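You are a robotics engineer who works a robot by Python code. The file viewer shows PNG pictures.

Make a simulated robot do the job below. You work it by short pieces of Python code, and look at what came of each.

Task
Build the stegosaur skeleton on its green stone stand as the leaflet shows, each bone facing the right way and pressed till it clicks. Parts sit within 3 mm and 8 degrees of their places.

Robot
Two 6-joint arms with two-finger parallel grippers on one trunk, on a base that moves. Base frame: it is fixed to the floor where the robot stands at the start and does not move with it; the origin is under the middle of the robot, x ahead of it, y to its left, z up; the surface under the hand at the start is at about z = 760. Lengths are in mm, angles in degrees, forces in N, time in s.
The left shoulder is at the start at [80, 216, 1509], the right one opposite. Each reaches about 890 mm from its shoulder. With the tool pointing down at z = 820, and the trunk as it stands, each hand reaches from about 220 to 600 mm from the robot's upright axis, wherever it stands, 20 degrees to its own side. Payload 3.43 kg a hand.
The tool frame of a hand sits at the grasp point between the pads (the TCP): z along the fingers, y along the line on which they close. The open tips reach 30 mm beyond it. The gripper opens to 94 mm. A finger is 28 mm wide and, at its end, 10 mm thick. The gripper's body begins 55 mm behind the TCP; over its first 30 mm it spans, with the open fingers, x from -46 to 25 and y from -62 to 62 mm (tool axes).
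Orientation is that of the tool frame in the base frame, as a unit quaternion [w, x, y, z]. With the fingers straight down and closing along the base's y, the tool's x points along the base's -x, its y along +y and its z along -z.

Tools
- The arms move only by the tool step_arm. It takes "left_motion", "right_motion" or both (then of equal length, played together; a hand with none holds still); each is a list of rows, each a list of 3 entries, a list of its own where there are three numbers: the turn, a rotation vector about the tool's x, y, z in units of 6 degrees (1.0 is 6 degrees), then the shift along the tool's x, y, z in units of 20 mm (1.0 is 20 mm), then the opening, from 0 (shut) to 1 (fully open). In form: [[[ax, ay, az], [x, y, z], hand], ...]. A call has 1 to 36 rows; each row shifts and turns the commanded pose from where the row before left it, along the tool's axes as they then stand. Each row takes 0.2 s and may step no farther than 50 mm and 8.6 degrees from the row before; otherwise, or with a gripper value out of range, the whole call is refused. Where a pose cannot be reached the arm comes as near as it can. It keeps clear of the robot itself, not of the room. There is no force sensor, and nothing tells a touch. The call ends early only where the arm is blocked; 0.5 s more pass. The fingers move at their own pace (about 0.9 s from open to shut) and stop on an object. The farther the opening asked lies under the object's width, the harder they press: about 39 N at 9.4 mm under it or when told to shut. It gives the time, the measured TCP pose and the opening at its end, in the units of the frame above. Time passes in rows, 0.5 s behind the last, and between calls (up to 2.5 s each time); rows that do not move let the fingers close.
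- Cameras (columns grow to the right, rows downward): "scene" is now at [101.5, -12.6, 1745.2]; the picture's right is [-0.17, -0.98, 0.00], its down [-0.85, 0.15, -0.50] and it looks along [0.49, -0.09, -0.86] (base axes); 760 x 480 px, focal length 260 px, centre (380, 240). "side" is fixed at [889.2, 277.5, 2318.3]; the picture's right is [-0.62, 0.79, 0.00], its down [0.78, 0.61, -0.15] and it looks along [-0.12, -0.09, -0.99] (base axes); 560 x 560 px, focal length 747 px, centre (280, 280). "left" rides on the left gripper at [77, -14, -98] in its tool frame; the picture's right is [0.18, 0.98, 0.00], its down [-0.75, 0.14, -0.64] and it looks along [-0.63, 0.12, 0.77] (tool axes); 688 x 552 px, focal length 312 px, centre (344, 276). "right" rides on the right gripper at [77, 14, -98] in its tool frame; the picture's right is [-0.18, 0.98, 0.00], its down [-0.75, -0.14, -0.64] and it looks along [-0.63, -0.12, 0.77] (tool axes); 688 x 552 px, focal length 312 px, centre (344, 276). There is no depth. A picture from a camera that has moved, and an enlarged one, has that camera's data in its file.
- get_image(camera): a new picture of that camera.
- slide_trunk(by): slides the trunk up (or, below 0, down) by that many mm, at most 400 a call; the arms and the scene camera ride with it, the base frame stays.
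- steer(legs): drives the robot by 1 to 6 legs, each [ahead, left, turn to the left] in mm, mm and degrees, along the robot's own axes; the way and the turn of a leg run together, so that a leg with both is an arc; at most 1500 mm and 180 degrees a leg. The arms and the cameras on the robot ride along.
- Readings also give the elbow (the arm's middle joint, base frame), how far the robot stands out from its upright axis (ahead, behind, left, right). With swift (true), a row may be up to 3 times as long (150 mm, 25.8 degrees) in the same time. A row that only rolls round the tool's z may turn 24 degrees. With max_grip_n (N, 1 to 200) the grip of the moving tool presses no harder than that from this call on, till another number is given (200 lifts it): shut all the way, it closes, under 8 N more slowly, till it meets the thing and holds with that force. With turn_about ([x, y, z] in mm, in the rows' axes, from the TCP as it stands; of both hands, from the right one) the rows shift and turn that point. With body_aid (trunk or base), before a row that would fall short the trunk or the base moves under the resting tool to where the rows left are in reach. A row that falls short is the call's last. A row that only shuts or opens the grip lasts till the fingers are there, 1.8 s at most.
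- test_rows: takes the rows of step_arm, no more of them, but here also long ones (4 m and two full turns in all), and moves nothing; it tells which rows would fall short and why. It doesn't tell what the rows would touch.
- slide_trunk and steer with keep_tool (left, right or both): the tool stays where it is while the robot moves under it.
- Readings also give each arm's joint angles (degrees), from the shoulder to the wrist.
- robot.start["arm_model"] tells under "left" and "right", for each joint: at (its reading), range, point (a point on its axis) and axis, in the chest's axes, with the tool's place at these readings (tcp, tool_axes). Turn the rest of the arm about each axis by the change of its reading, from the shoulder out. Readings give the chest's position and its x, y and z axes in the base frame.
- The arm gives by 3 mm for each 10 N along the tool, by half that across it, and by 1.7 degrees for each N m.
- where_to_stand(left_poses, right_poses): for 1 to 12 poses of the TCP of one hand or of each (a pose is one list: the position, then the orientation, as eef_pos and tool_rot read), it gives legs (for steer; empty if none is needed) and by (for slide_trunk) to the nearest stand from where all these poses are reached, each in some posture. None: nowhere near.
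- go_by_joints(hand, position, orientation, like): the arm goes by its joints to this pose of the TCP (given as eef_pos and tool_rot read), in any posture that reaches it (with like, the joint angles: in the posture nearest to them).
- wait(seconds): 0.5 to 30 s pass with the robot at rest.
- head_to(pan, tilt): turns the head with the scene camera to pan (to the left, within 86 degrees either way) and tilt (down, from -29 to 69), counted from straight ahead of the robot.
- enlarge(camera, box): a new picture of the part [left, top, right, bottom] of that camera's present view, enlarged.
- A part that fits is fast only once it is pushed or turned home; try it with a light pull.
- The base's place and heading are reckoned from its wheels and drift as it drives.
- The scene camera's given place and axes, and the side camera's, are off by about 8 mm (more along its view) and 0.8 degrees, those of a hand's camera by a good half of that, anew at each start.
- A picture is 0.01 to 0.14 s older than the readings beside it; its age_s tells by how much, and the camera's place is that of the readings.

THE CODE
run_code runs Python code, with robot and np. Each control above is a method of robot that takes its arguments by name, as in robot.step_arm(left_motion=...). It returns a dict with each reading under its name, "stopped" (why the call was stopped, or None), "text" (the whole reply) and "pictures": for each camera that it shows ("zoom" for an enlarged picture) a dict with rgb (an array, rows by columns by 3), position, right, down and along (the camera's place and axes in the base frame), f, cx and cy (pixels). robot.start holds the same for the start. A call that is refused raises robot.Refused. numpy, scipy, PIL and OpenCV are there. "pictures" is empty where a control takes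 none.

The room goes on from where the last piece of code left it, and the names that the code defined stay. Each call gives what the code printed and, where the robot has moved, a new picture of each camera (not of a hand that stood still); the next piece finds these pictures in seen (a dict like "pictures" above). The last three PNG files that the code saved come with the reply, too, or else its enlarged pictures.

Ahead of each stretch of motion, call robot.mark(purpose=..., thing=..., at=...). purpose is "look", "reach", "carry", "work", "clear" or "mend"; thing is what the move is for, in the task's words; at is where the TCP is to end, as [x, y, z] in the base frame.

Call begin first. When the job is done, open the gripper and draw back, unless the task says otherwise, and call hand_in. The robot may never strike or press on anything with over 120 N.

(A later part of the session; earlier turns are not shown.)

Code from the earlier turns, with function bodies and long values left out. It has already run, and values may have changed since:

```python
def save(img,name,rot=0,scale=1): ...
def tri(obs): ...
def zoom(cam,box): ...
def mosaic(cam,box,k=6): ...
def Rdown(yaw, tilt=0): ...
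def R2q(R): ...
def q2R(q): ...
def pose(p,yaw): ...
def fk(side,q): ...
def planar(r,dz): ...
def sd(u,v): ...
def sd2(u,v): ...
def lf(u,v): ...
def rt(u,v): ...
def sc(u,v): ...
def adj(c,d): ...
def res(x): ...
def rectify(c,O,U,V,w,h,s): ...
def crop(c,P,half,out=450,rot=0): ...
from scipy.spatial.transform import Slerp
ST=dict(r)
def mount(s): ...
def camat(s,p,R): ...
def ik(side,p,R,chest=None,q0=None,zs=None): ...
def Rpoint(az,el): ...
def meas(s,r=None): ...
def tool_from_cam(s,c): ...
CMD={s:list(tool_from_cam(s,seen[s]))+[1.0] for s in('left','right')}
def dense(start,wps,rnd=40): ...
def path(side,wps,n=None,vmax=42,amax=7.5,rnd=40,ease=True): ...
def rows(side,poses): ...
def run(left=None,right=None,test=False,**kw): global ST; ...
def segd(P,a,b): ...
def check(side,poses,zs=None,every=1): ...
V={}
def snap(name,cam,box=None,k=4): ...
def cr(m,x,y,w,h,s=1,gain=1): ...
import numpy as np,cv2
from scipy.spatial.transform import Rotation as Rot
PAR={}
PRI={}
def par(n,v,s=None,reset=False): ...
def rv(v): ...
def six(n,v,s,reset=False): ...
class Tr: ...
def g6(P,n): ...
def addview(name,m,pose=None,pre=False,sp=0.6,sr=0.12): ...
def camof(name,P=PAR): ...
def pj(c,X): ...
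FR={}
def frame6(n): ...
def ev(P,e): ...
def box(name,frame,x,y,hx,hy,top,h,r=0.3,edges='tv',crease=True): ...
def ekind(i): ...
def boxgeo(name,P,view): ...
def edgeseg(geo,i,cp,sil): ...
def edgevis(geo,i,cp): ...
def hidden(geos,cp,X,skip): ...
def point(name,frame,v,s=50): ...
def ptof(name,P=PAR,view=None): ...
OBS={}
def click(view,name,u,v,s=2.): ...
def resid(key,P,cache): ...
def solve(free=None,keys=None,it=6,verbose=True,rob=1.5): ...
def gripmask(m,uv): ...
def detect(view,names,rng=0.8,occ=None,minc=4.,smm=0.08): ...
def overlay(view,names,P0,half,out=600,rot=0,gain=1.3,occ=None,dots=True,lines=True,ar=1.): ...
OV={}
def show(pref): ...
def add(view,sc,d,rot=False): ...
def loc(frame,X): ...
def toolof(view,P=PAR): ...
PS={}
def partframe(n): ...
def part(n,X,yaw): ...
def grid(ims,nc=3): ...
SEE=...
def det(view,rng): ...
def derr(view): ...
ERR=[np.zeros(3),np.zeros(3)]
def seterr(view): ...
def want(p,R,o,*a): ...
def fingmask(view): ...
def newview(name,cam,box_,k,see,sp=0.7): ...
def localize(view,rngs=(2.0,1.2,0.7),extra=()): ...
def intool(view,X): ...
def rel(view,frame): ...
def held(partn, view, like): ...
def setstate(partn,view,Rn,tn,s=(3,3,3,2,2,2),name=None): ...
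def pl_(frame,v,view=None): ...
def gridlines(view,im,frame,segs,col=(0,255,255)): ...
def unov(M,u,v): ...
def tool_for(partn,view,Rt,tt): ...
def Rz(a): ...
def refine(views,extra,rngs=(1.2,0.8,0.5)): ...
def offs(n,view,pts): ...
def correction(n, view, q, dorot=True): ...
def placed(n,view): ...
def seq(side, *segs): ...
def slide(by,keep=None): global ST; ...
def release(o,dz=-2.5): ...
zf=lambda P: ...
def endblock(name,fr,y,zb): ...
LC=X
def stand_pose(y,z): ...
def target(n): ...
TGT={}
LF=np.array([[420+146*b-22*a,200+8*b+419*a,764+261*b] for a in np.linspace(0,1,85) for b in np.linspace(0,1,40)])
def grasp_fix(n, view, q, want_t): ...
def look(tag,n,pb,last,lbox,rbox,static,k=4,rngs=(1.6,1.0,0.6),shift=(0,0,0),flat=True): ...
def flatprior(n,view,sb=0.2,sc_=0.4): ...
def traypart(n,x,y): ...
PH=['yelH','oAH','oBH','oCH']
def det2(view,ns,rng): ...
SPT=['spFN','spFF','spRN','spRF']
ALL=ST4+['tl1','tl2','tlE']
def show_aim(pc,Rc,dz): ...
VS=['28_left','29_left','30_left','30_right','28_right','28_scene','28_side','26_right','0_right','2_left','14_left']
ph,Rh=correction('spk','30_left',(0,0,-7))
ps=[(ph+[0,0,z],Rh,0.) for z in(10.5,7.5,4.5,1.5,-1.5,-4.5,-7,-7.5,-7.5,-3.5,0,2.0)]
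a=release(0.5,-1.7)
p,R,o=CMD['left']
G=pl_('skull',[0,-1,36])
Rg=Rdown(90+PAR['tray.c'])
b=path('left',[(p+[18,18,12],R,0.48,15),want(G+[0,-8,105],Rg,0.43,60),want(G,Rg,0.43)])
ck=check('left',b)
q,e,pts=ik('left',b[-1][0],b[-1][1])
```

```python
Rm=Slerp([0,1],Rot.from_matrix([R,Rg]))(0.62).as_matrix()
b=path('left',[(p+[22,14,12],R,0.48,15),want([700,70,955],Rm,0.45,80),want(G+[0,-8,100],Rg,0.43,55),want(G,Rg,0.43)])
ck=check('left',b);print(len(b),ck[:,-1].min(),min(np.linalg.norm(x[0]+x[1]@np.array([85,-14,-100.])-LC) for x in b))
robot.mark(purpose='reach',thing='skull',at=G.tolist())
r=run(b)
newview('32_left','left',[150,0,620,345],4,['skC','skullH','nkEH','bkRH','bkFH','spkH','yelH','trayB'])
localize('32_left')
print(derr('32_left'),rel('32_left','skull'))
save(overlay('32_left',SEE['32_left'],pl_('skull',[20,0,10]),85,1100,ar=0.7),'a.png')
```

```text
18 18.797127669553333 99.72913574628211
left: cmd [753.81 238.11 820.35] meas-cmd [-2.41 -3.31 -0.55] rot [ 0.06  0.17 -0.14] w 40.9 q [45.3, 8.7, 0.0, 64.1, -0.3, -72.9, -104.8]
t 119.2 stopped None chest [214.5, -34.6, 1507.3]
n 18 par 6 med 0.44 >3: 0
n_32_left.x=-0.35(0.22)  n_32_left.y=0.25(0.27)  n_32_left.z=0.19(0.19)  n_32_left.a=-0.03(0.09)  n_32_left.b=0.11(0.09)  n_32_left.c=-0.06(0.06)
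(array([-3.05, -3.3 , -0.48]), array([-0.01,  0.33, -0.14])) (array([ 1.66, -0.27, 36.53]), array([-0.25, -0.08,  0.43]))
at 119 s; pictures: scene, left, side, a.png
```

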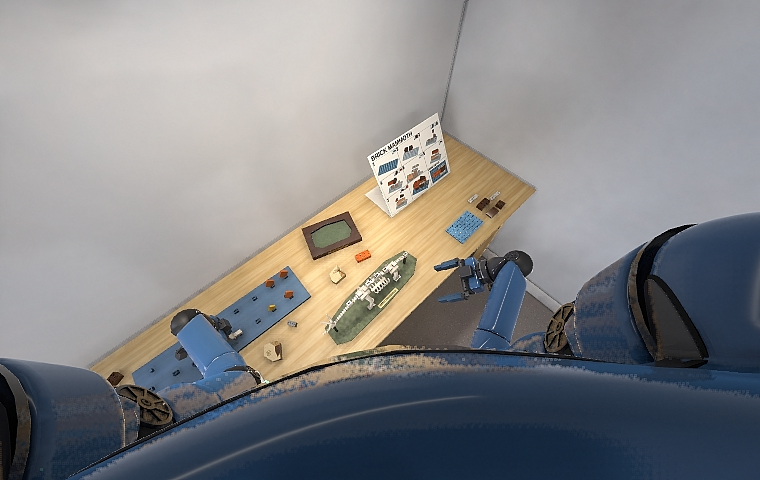

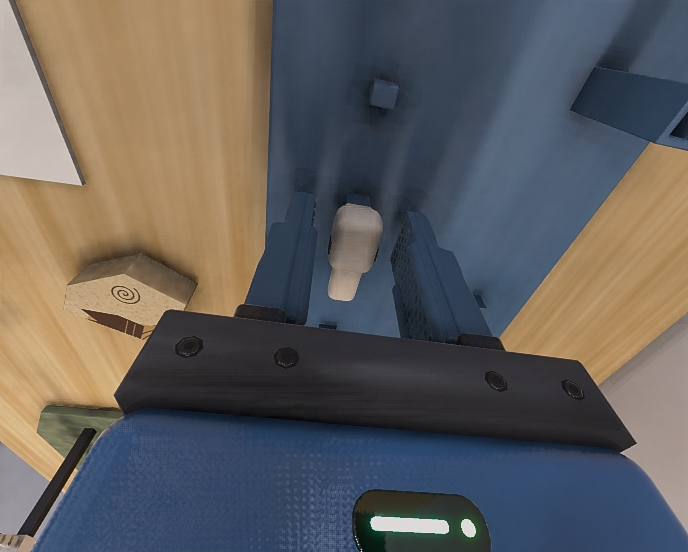

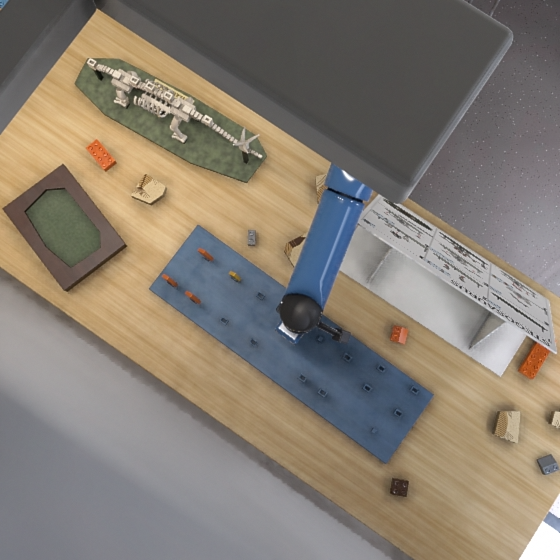

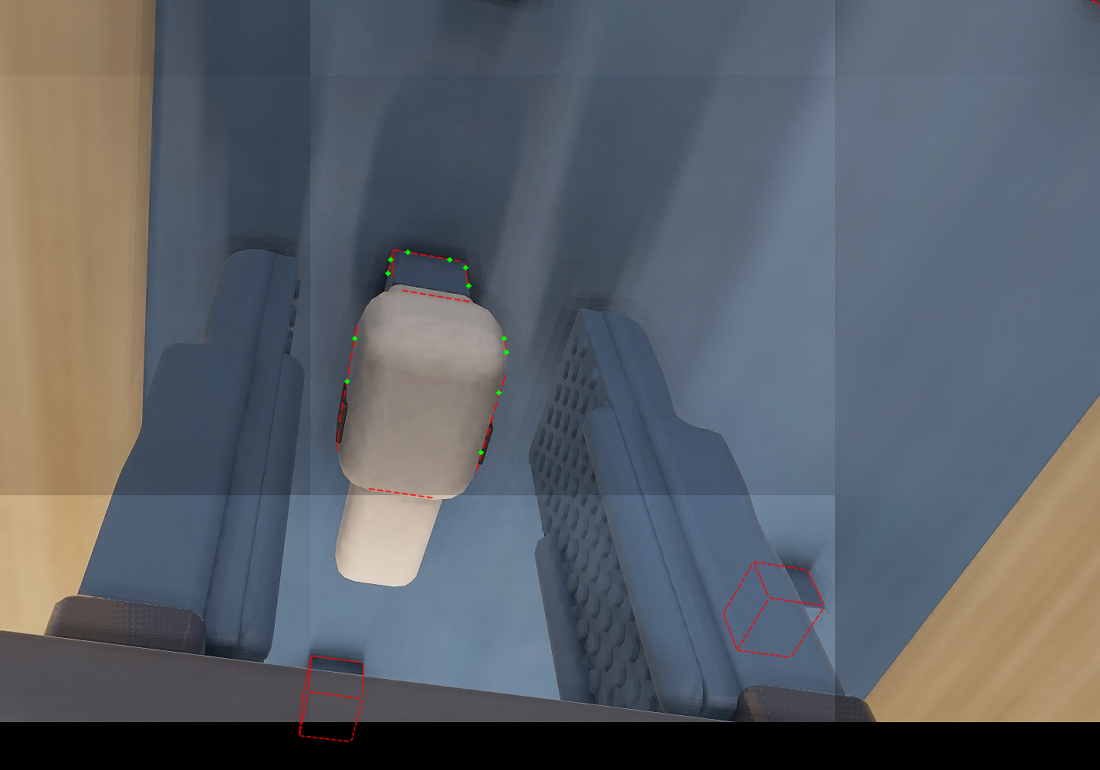

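```python
p,R,o=CMD['left'];Rv,pv=toolof('32_left');d=grasp_fix('skull','32_left',(0,-1,6),(0,0,30.));print(d)
p1=p+Rv@d
Rt,tt=target('skull');pT,RT=tool_for('skull','32_left',Rt,tt);pT=pT+RT@d;print(pT)
ERR[:]=(np.array([-2.8,-4.5,0.8]),np.array([0.1,0.05,0.0]))
DT=132
b=seq('left',[(p1,R,0.36),(p1,R,0.)],[(p1+[0,0,z],R,0.) for z in(1,5,12)],('path',[(p1+[0,0,120],R,0,65),want([670,-230,1010],RT,0,120),want(pT+[0,0,12.5+DT],RT,0)]))
ck=check('left',b[4:]);print(len(b));print(ck[::3]);print(ck[-1]);print(check('left',[(b[-1][0]-[0,0,DT+21],b[-1][1],0)],zs=1508-DT))
run(b,test=True);
```

```text
[ 0.68 -0.27  0.52]
[ 602.16 -442.39  889.48]
26
[[ 753.5   238.78  831.83   45.84    8.4    66.68  -75.05 -105.24    0.     21.35]
 [ 752.39  232.37  915.58   44.99    4.52   87.01  -91.5  -104.41    0.     45.17]
 [ 733.27  122.41  957.22   28.36   -1.34  101.19  -99.87  -86.5     0.     85.89]
 [ 712.26    1.53  975.28    8.03   -1.16  104.25 -103.16  -64.82    0.    124.92]
 [ 691.22 -119.34  993.33  -10.13    5.54   99.73 -105.4   -45.26    0.    163.  ]
 [ 665.26 -239.43 1010.    -24.2    16.51   88.13 -104.8   -30.05    0.    205.85]
 [ 630.6  -357.63 1024.12  -34.95   30.72   68.47  -99.37  -19.29    0.    291.66]
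 [ 604.96 -437.89 1033.18  -40.65   44.79   44.99  -89.96  -13.59    0.    374.88]]
[ 604.96 -437.89 1033.18  -40.65   44.79   44.99  -89.96  -13.59    0.    374.88]
[[ 604.96 -437.89  880.18  -40.65   45.91   38.91  -85.    -13.58    0.    291.47]]
every row is in reach
at 119 s; pictures: scene, side
```

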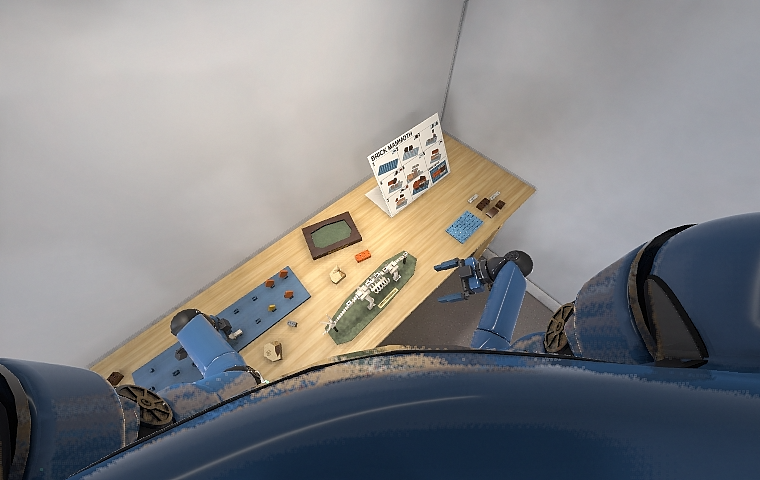

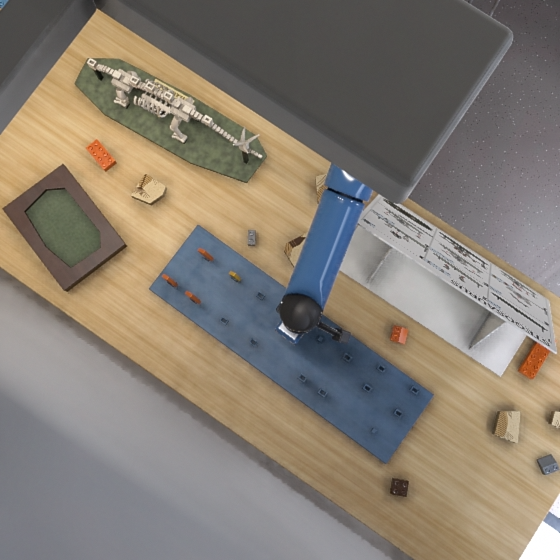

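```python
DT=118
b=seq('left',[(p1,R,0.36),(p1,R,0.)],[(p1+[0,0,z],R,0.) for z in(1,5,12)],('path',[(p1+[0,0,120],R,0,65),want([670,-230,1000],RT,0,120),want(pT+[0,0,13+DT],RT,0)]))
robot.mark(purpose='reach',thing='skull',at=p1.tolist())
r=run(b[:2])
if 18<r['left_gripper_width']<25:
    robot.mark(purpose='carry',thing='skull',at=(pT+[0,0,13]).tolist())
    r=run(b[2:]);r=slide(-DT)
    look('33','skull',['skC','skullP'],'32_left',[200,0,520,345],[70,120,380,330],ALL,shift=-d)
    offs('skull','33_left',[(0,0,-7)])
    save(overlay('33_left',SEE['33_left'],pl_('skull',[0,25,10],'33_left'),55,800,ar=1.1),'a.png')
    save(overlay('33_right',SEE['33_right'],pl_('skull',[0,0,0],'33_left'),50,1000,180,ar=0.8),'b.png')
```

```text
left: cmd [753.5  238.78 819.83] meas-cmd [-3.7  -3.48 -0.13] rot [ 0.06  0.17 -0.14] w 21.1 q [45.4, 8.6, 0.0, 64.1, -0.3, -72.8, -104.9]
t 120.2 stopped None chest [214.3, -34.6, 1507.3]
left: cmd [ 604.96 -437.89 1019.68] meas-cmd [-1.36 -4.11  0.42] rot [0.24 0.05 0.36] w 21.1 q [-41.0, 46.5, 0.0, 39.3, 0.0, -86.1, -13.0]
t 125.4 stopped None chest [214.2, -35.2, 1507.3]
left meas-cmd [-1.86 -3.01  0.62] [0.24 0.05 0.27]
right meas-cmd [-0.33 -1.16  1.18] [0.06 0.01 0.08]
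t 127.3 None [215.8, -35.3, 1391.1] [-722.0, 118.0]
n 42 par 6 med 0.81 >3: 2
n_33_left.x=1.14(0.13)  n_33_left.y=-0.27(0.12)  n_33_left.z=0.26(0.18)  n_33_left.a=0.03(0.05)  n_33_left.b=-0.09(0.05)  n_33_left.c=-0.15(0.04)
n 158 par 6 med 0.88 >3: 3
n_33_right.x=-1.03(0.14)  n_33_right.y=0.29(0.12)  n_33_right.z=0.64(0.17)  n_33_right.a=-0.09(0.01)  n_33_right.b=0.01(0.03)  n_33_right.c=-0.15(0.03)
n 206 par 18 med 0.82 >3: 4
tool-cmd (array([-2.92, -3.61, -0.47]), array([0.16, 0.1 , 0.22])) 
in tool (array([ 0.83, -0.26, 36.62]), array([-3.25, -0.04, -0.15])) was (array([ 1.66, -0.27, 36.53]), array([-0.25, -0.08,  0.43]))
rot [-2.92  0.09 -0.36]
(0, 0, -7) [-0.29  0.44 11.12]
at 127 s; pictures: scene, right, left, side, a.png, b.png
```

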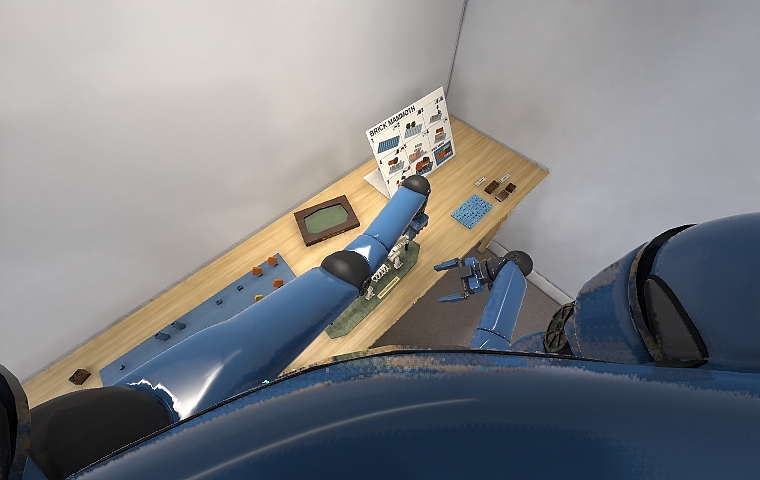

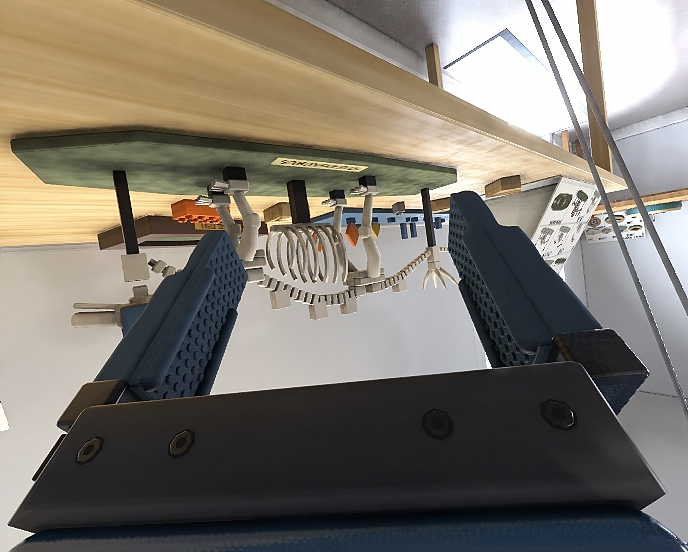

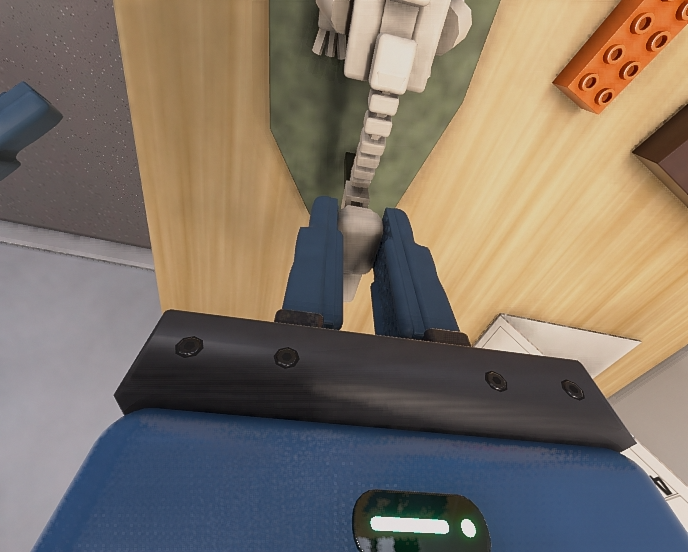

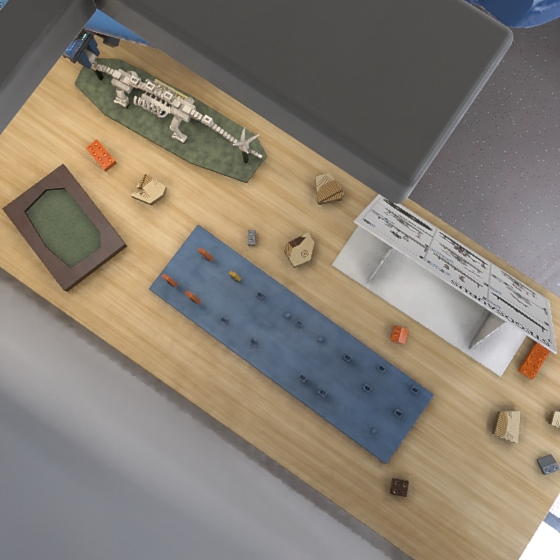

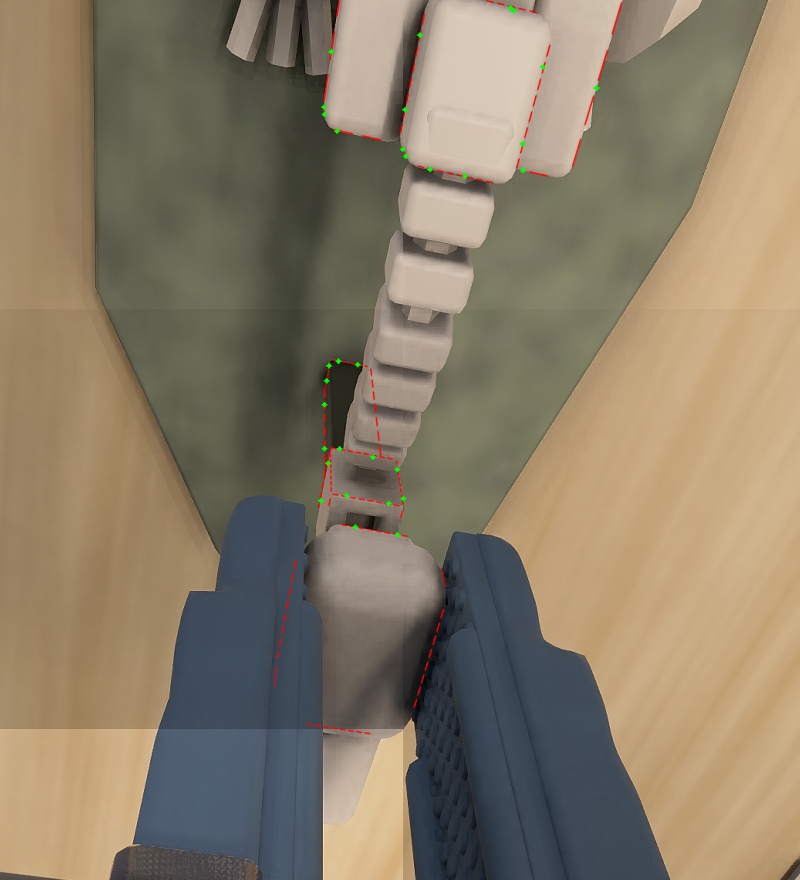

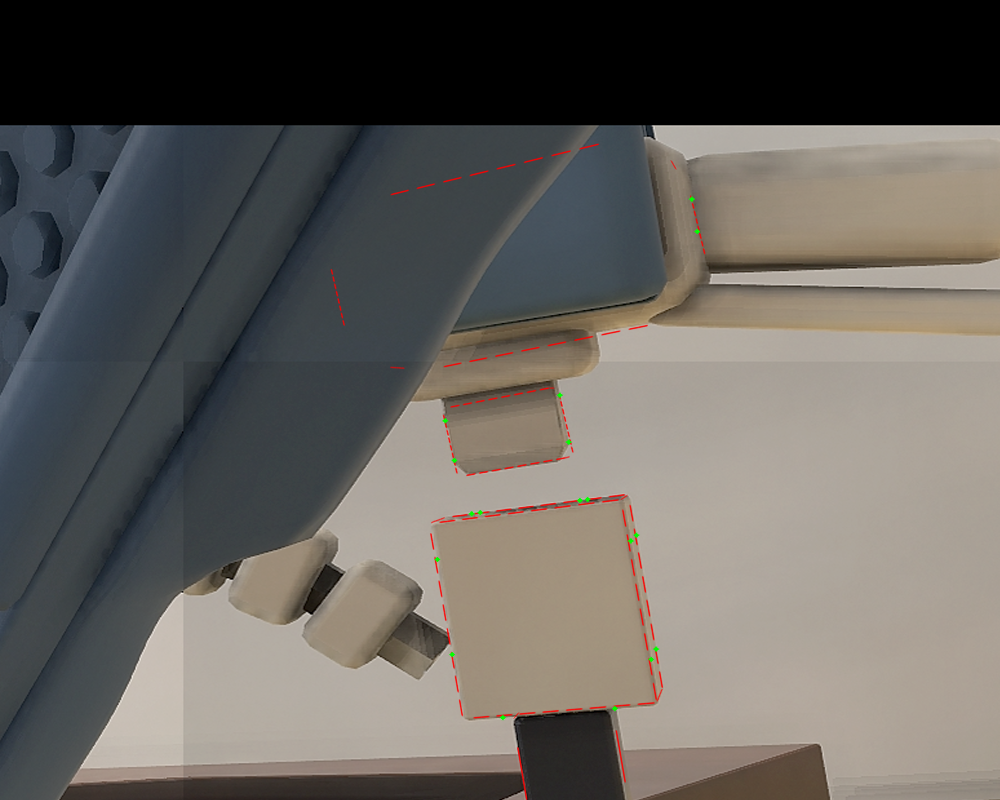

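```python
def levelprior(n,view,sa=0.3):
    nm=PS[n][view];R,p=toolof(view);Rn=R@Rdown(90).T
    yaw=np.degrees(np.arctan2(Rn[1,0]-Rn[0,1],Rn[0,0]+Rn[1,1]));ab=np.degrees(Rot.from_matrix(rv(np.array([0,0,-yaw]))@Rn).as_rotvec())
    PRI[nm+'.a']=(ab[0],sa);PAR[nm+'.a']=ab[0]
par('sb.hx',6.5,1);par('sb.hy',8.3,1);par('sb.r',1.5,0.6)
box('skB','skull',0,0,'sb.hx','sb.hy',6,6,r='sb.r',edges='bv',crease=False)
for v in('33_left','33_right'): SEE[v]+=['skB']
for v in('32_left','17_left','26_right'): SEE[v]+=['skB'];det(v,0.8)
levelprior('skull','33_left');PAR['skull@33_left.z']+=0.7
VS=['32_left','33_left','33_right','17_left','26_right','28_right','28_scene','28_side','24_right','30_right']
for rng in(0.9,0.6,0.5):
    for v in('33_left','33_right'): det(v,rng)
    solve(free=lambda n:n.startswith(('skull@33','sb.','n_33','n_32','neck@s')),keys=[k for k in OBS if k[0] in VS and not(k[0]=='24_right')],it=3)
show(['sb.','neck@s']);offs('skull','33_left',[(0,0,-7)]);print(rel('33_left','skull'),rel('32_left','skull'))
ph,Rh=correction('skull','33_left',(0,0,-7));print(ph,CMD['left'][0])
save(np.hstack([overlay('33_left',SEE['33_left'],pl_('skull',[0,10,0],'33_left'),25,650),overlay('33_right',SEE['33_right'],pl_('skull',[0,0,-10],'33_left'),25,650,180)]),'b.png')
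```

```text
n 1350 par 33 med 0.58 >3: 70
n 1346 par 33 med 0.56 >3: 66
n 1342 par 33 med 0.56 >3: 65
neck@s.x=602.01(0.06)  neck@s.y=-441.31(0.02)  neck@s.z=853.48(0.04)  neck@s.a=-0.03(0.04)  neck@s.b=-0.12(0.17)  neck@s.c=8.46(0.07)  sb.hx=5.41(0.53)  sb.hy=8.35(0.08)  sb.r=1.41(0.48)
rot [ 0.29  0.09 -0.27]
(0, 0, -7) [-0.34  0.73 12.  ]
(array([ 0.69, -0.17, 35.88]), array([-0.08,  0.03, -0.06])) (array([ 1.65, -0.28, 36.53]), array([-0.25, -0.08,  0.44]))
[ 605.31 -438.35  889.69] [ 604.96 -437.89  901.68]
at 127 s; pictures: b.png
```

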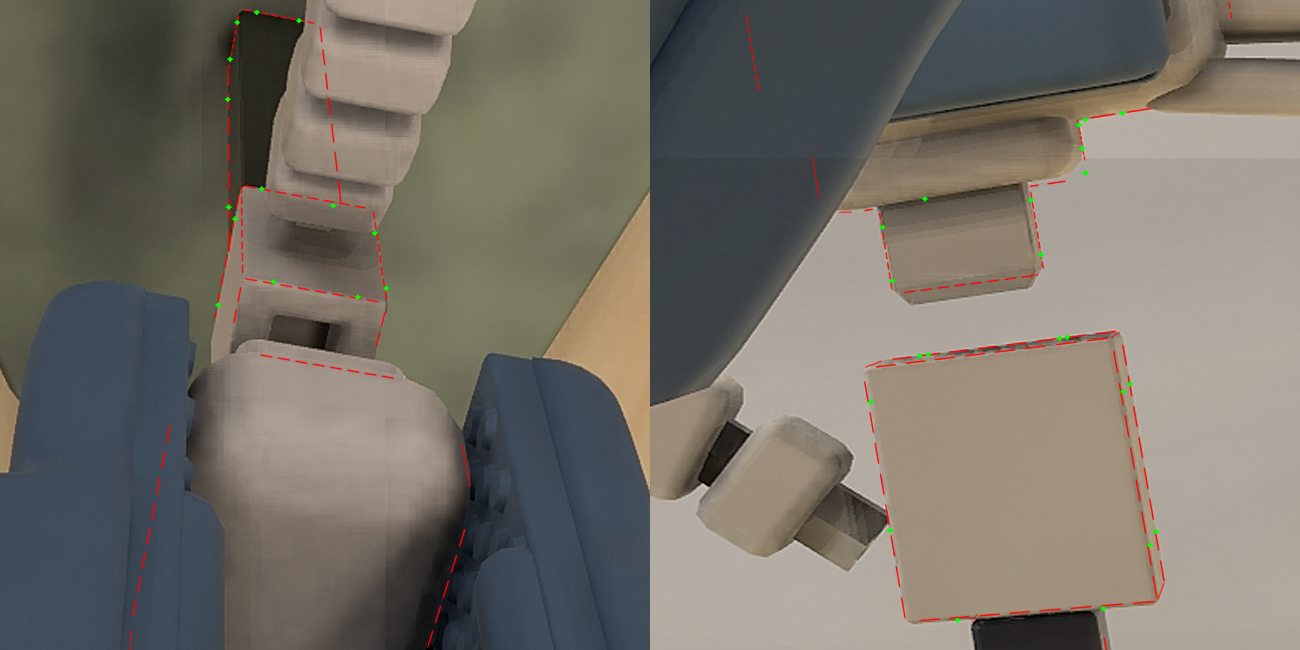

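```python
print(ph, ST.keys() if isinstance(ST,dict) else ST)
ps=[(ph+[0,0,z],Rh,0.) for z in(10,7,4,1,-2,-5,-7.5,-8,-8,-4,0,2.0)]
robot.mark(purpose='work',thing='skull (press home, light pull)',at=ph.tolist()); r=run(ps)
look('34','skull',['skC','skB'],'33_left',[200,0,520,345],[70,120,380,330],ALL)
```

```text
[ 605.31 -438.35  889.69] dict_keys(['stopped', 'text', 'clock', 'left_eef_pos', 'left_tool_rot', 'left_gripper_width', 'left_joint angles', 'left_elbow', 'right_eef_pos', 'right_tool_rot', 'right_gripper_width', 'right_joint angles', 'right_elbow', 'trunk travel left (down, up)', 'robot x, y, heading', 'stands out', 'chest position', 'chest axes', 'head pan, tilt', 'pictures'])
left: cmd [ 605.31 -438.35  891.69] meas-cmd [-2.31 -3.65 -0.79] rot [ 0.18  0.32 -0.  ] w 21.1 q [-40.9, 46.6, 0.0, 36.9, 0.2, -83.4, -13.2]
t 130.1 stopped None chest [214.2, -34.2, 1391.3]
n 36 par 6 med 0.54 >3: 2
n_34_left.x=-0.34(0.13)  n_34_left.y=-0.66(0.11)  n_34_left.z=-0.01(0.21)  n_34_left.a=0.02(0.05)  n_34_left.b=-0.06(0.05)  n_34_left.c=-0.09(0.04)
n 156 par 6 med 0.87 >3: 2
n_34_right.x=-0.03(0.14)  n_34_right.y=0.36(0.12)  n_34_right.z=-0.19(0.17)  n_34_right.a=-0.05(0.01)  n_34_right.b=-0.00(0.03)  n_34_right.c=-0.09(0.03)
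n 202 par 18 med 0.75 >3: 5
tool-cmd (array([-3.08, -3.76, -1.85]), array([ 0.06,  0.22, -0.18])) 
in tool (array([ 0.62, -0.08, 35.73]), array([-5.13,  0.  , -0.42])) was (array([ 0.69, -0.17, 35.88]), array([-0.08,  0.03, -0.06]))
at 130 s; pictures: scene, left, side, 815_zoom.png, 816_zoom.png, 817_zoom.png
```

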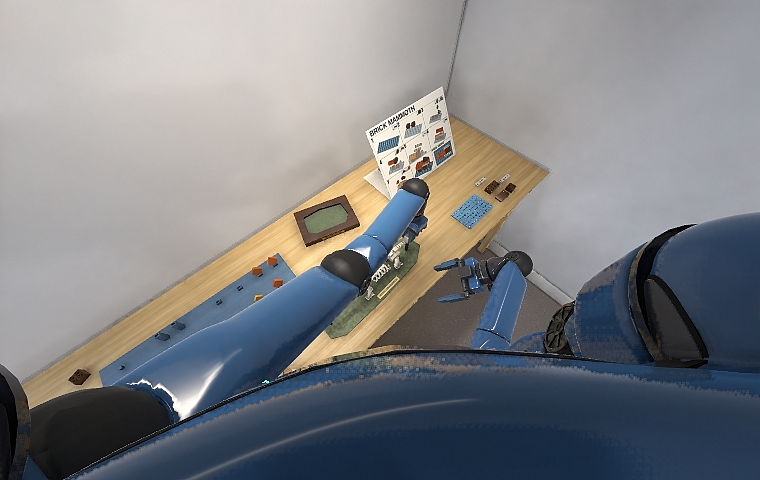

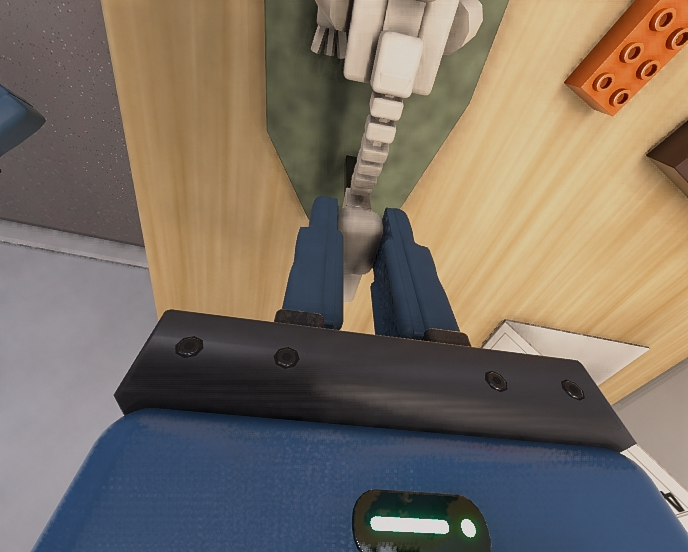

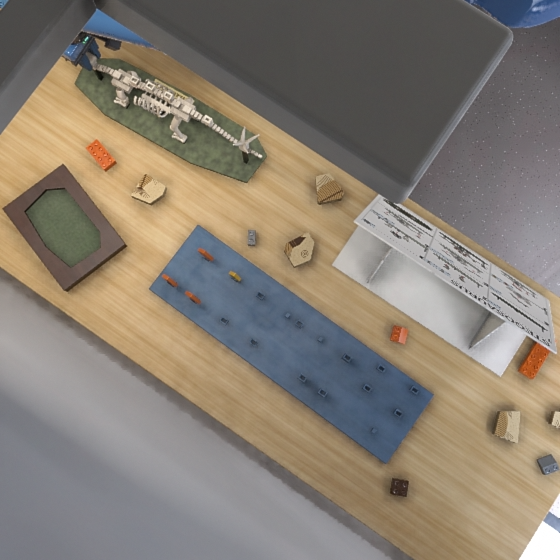

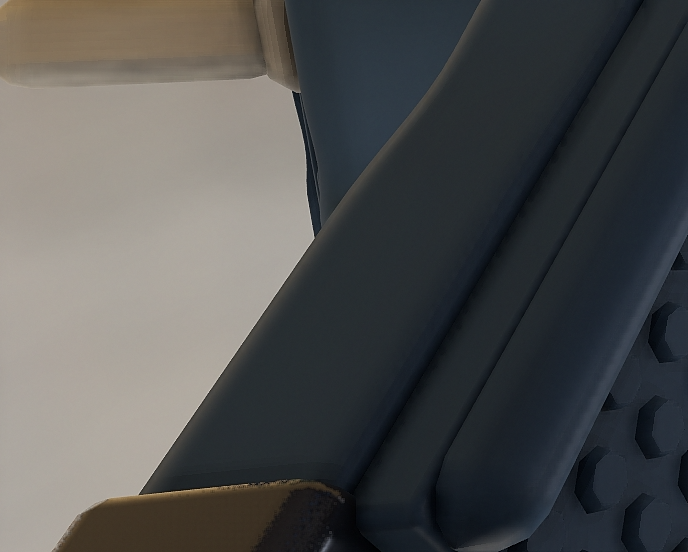

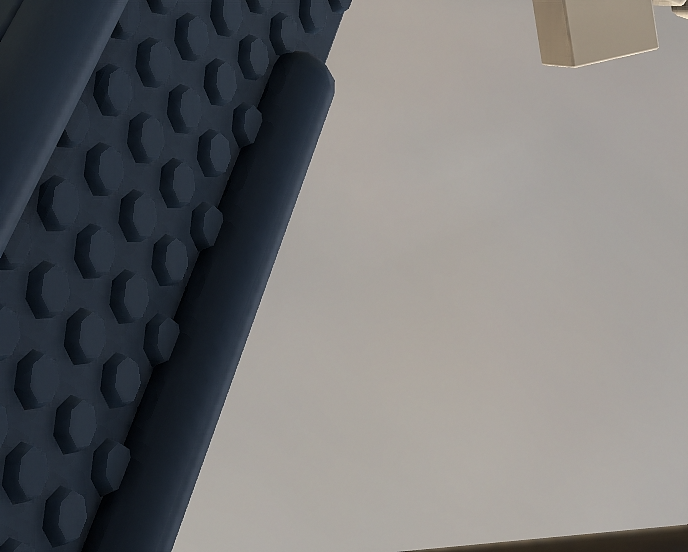

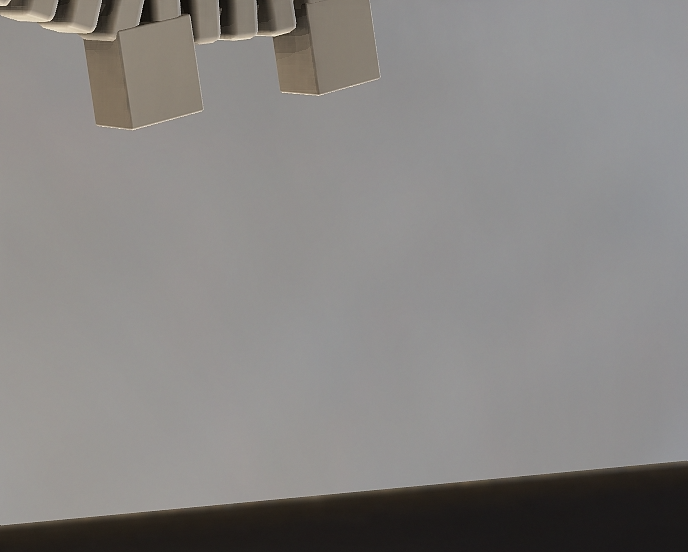

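```python
import inspect
levelprior('skull','34_left')
refine(['34_left','34_right'],[PS['skull']['34_left']],(1.6,1.0,0.6))
print(rel('34_left','skull'))
offs('skull','34_left',[(0,0,0)])
overlay('34_right',['skC','skB','nkS'],ptof('nkS'),40,out=800,rot=180)
```

```text
n 198 par 18 med 0.74 >3: 4
(array([ 0.76, -0.05, 35.9 ]), array([-0.23,  0.03, -0.17]))
rot [-0.28  0.2  -0.5 ]
(0, 0, 0) [-0.03 -0.07  0.34]
at 130 s; pictures: none, as the robot has not moved
```

```python
im=overlay('34_right',['skC','skB','nkS'],ptof('nkS'),40,out=800,rot=180,lines=False,dots=False)
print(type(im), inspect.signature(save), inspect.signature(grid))
save(im,'a.png') if True else None
```

```text
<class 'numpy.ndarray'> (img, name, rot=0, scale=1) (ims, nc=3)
at 130 s; pictures: a.png
```

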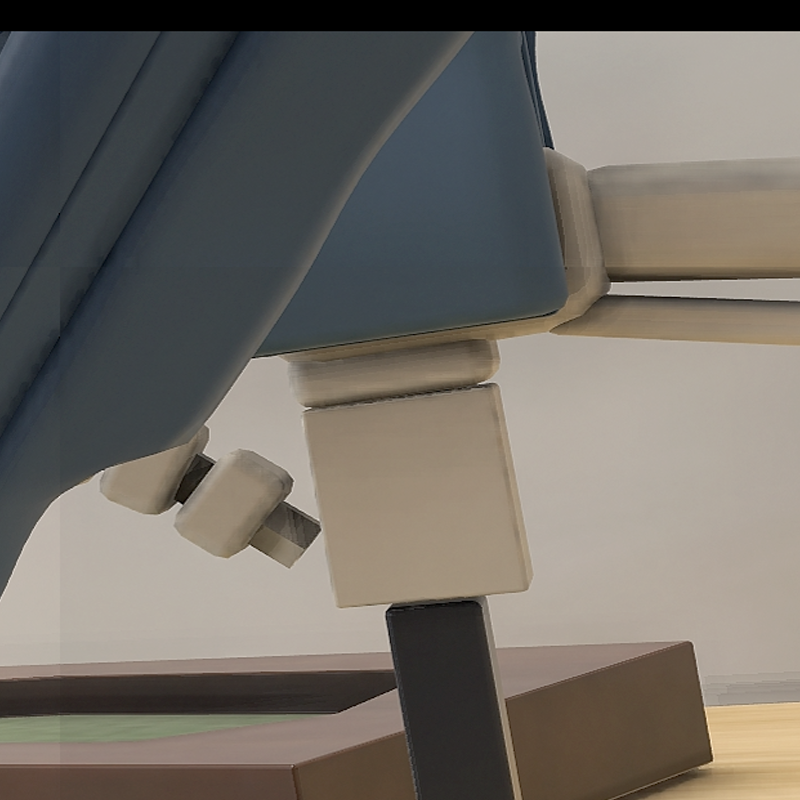

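```python
placed('skull','34_left')
for n in ('yel','oA','oB','oC'):
    R,t=FR[n](PAR,None);print(n,t,np.degrees(np.arctan2(R[1,0],R[0,0])),'target',target(n)[1], PS[n].get(None), TGT[n])
print(PH, ALL)
print([k for k in PAR if k.startswith(('yel','oA','oB','oC','tl1','bk1'))])
print({k:round(PAR[k],2) for k in PAR if k.startswith(('yel','oA','oB','oC','tl1','bk1','tray','pl','H.','peg','sock','S.'))})
print(list(V.keys()))
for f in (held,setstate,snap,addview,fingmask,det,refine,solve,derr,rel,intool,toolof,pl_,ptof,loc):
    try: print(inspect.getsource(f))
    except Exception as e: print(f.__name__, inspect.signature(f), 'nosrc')
```

```text
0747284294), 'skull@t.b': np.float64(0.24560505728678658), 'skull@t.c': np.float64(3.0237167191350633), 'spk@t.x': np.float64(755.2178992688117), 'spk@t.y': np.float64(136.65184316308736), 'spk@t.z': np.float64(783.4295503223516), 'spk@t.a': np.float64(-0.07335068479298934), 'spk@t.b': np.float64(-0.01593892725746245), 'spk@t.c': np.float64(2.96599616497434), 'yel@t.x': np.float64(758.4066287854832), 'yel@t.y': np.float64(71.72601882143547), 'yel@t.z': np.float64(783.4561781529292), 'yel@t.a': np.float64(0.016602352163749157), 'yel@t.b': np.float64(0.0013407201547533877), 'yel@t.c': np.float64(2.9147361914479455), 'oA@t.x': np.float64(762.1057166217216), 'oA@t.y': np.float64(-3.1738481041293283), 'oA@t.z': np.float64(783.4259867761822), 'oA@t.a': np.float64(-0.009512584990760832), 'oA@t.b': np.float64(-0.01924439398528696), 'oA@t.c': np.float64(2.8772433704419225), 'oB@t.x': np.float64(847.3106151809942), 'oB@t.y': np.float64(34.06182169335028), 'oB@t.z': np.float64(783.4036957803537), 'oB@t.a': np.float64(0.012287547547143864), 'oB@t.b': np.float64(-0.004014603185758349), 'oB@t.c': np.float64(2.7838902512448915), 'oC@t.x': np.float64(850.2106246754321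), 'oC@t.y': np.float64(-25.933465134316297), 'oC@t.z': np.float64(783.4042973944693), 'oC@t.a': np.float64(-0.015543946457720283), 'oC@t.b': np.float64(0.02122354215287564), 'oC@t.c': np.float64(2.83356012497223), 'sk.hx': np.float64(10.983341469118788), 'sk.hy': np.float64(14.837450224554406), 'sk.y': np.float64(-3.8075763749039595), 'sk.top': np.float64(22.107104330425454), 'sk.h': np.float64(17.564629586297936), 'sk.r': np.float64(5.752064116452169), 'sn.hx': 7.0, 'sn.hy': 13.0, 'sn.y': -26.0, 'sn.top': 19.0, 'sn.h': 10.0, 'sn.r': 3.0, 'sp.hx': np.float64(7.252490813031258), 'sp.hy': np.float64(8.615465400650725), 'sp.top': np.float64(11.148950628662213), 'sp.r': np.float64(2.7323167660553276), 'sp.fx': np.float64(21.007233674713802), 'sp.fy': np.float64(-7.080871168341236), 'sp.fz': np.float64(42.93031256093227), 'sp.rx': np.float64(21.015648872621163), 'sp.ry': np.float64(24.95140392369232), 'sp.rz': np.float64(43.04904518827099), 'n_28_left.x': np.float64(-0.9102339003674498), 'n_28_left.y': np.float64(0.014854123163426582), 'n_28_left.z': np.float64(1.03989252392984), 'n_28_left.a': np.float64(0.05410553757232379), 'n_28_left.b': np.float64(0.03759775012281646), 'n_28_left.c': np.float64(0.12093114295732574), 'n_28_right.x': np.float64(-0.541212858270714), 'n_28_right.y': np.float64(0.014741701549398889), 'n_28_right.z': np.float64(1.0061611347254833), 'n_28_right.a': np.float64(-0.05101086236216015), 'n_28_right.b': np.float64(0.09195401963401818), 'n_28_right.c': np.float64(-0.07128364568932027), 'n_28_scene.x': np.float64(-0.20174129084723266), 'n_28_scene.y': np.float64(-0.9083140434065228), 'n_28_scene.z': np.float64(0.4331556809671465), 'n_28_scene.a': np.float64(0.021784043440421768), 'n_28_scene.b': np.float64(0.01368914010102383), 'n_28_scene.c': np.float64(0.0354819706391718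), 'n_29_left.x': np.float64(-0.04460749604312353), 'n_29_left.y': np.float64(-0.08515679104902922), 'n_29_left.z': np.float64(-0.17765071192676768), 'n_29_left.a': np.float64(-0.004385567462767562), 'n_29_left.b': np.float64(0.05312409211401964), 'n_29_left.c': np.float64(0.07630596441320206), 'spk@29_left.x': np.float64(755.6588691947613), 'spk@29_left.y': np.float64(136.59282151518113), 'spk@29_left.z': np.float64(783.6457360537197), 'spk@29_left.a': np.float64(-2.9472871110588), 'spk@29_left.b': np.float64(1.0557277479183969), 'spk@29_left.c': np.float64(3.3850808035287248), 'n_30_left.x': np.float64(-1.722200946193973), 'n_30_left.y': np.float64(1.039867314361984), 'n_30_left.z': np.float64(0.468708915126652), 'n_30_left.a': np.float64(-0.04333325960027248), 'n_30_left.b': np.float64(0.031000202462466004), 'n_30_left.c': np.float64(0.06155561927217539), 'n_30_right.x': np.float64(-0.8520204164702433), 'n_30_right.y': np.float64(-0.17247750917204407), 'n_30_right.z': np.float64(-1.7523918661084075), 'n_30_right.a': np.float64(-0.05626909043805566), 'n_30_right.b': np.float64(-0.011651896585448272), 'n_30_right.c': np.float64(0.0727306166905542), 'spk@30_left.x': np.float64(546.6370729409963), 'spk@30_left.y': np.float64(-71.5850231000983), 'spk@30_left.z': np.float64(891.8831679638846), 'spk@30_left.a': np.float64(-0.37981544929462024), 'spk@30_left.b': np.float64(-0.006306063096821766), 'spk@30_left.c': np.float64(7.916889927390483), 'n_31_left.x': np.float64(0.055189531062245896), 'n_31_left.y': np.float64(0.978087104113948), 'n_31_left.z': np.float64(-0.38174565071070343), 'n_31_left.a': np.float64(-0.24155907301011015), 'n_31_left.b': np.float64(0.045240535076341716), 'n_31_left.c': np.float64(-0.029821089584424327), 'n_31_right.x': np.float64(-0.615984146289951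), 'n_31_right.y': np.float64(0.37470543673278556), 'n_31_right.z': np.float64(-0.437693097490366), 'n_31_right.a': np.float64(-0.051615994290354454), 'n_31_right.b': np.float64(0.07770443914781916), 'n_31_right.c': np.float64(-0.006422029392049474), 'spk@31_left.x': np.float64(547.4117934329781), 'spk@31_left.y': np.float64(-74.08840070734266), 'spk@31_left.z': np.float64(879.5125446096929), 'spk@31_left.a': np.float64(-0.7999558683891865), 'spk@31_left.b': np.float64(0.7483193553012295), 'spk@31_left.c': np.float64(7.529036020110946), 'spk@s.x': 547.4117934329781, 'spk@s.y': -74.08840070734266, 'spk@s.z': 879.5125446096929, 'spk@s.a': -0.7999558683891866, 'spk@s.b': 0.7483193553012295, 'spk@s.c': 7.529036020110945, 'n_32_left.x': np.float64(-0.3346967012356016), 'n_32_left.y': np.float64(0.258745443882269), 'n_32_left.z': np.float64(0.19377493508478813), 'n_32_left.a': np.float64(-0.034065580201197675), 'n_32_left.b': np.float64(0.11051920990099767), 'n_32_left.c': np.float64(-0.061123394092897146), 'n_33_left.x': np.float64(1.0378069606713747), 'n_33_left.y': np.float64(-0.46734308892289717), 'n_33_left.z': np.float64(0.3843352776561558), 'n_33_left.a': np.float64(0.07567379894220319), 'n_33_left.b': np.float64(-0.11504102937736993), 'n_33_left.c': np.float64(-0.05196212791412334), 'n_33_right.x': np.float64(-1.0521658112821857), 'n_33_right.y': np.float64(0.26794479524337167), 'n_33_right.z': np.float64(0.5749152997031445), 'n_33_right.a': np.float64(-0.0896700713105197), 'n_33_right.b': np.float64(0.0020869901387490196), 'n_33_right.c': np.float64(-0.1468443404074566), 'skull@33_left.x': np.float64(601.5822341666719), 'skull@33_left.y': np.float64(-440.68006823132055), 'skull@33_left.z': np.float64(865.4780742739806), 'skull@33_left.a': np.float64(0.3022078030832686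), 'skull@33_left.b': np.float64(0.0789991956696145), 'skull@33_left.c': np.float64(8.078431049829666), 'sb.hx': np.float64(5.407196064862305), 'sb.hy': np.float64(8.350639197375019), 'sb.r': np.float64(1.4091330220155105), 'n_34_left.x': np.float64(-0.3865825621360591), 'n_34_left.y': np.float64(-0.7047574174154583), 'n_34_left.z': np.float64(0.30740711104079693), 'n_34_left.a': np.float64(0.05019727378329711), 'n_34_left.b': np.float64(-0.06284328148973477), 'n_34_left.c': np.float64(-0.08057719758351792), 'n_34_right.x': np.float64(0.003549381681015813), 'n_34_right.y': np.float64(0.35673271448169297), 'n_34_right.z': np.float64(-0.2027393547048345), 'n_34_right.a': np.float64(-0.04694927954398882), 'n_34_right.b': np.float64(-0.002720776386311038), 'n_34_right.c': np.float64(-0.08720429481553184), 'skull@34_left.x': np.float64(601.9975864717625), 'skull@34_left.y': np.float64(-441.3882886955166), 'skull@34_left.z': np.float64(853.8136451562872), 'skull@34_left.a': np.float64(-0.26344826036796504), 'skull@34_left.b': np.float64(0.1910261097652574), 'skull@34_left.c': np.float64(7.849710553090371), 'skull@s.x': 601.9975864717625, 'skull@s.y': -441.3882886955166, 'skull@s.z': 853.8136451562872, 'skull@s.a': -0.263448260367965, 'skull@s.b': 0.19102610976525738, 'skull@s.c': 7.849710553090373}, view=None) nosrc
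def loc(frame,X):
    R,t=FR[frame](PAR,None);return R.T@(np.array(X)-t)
at 130 s; pictures: none, as the robot has not moved
```

```python
np.set_printoptions(precision=2,suppress=True,linewidth=200)
for n in ('yel','oA','oB','oC'):
    R,t=FR[n](PAR,None);print(n,t,np.degrees(np.arctan2(R[1,0],R[0,0])),'target',target(n)[1], PS[n].get(None), TGT[n])
print(PH, ALL)
print(list(V.keys()))
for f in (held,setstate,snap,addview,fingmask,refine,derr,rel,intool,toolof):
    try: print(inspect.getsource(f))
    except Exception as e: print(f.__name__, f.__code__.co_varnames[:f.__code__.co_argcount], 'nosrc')
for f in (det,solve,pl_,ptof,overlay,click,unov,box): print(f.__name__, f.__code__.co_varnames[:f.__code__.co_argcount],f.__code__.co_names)
```

```text
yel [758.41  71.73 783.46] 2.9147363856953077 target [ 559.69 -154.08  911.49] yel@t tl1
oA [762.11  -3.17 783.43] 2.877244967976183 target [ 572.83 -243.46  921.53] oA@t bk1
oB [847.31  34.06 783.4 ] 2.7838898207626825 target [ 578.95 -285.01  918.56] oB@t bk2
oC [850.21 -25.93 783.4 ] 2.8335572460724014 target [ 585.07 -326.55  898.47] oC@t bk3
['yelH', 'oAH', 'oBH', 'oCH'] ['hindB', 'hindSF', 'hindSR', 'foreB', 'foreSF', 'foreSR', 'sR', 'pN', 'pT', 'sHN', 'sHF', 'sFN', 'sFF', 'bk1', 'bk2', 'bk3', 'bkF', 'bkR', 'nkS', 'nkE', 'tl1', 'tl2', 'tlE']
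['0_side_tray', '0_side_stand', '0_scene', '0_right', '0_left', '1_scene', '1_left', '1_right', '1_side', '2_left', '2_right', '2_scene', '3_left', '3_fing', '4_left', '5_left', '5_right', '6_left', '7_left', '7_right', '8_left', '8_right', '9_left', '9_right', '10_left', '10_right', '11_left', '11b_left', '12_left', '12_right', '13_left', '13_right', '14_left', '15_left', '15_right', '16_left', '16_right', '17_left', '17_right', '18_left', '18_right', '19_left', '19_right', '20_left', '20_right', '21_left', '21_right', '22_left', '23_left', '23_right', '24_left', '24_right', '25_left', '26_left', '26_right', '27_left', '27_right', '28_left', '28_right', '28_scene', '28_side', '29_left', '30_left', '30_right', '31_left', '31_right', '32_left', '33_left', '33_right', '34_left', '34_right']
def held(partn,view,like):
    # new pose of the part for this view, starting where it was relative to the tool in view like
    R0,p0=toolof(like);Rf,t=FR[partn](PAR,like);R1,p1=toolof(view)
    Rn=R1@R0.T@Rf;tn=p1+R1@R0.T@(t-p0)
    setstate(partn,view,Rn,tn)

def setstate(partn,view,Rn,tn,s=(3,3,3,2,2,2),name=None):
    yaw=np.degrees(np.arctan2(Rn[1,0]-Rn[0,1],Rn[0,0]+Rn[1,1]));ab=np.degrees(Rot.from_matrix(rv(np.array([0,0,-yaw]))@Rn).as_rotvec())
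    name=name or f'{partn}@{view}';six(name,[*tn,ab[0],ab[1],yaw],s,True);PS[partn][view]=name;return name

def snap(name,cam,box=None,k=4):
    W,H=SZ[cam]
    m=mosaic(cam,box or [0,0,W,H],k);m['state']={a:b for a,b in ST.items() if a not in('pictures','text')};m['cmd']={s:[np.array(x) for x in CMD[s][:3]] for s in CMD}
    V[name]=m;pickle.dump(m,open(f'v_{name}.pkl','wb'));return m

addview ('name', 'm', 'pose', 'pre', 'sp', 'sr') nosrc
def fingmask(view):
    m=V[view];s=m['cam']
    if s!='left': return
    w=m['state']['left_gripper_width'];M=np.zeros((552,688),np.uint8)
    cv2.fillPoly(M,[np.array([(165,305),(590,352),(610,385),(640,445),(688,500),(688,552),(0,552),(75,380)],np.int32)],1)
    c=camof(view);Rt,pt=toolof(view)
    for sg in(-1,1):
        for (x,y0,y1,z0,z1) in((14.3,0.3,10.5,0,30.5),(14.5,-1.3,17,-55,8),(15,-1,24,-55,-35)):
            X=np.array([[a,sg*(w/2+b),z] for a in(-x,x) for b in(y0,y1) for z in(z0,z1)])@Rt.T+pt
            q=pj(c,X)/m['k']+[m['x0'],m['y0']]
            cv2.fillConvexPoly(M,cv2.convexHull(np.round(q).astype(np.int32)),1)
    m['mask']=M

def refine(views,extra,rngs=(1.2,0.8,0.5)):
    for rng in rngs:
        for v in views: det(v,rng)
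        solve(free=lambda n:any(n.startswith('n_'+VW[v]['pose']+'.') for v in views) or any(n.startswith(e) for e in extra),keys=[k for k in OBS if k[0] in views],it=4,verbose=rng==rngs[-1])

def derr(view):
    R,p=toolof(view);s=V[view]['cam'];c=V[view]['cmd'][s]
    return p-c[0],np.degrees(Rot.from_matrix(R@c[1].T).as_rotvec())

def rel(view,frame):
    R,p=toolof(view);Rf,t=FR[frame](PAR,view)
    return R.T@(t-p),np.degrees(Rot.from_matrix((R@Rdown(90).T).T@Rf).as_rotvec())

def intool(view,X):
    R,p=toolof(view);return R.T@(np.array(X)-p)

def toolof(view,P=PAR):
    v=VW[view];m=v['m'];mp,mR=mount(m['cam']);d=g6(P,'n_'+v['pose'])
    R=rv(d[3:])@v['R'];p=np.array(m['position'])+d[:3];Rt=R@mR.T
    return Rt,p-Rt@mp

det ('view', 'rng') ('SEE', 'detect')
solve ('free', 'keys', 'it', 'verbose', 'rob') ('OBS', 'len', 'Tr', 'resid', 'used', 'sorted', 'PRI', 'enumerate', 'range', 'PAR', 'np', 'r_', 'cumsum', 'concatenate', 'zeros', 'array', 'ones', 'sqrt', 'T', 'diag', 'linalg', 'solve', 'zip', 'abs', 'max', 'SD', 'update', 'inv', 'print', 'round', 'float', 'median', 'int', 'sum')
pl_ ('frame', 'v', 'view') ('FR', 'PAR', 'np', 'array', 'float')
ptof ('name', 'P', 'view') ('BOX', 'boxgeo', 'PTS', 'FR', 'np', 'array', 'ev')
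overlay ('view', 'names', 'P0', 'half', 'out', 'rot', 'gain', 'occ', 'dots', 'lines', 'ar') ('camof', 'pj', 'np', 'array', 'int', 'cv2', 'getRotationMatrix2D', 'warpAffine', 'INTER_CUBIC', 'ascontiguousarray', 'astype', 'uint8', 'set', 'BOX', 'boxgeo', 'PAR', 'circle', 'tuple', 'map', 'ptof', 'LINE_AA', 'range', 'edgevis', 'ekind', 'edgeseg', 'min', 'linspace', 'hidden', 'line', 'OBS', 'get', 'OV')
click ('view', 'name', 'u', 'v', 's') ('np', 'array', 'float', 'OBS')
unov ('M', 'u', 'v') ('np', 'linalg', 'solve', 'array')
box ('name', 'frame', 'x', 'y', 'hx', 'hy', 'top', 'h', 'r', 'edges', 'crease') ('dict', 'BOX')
at 130 s; pictures: none, as the robot has not moved
```

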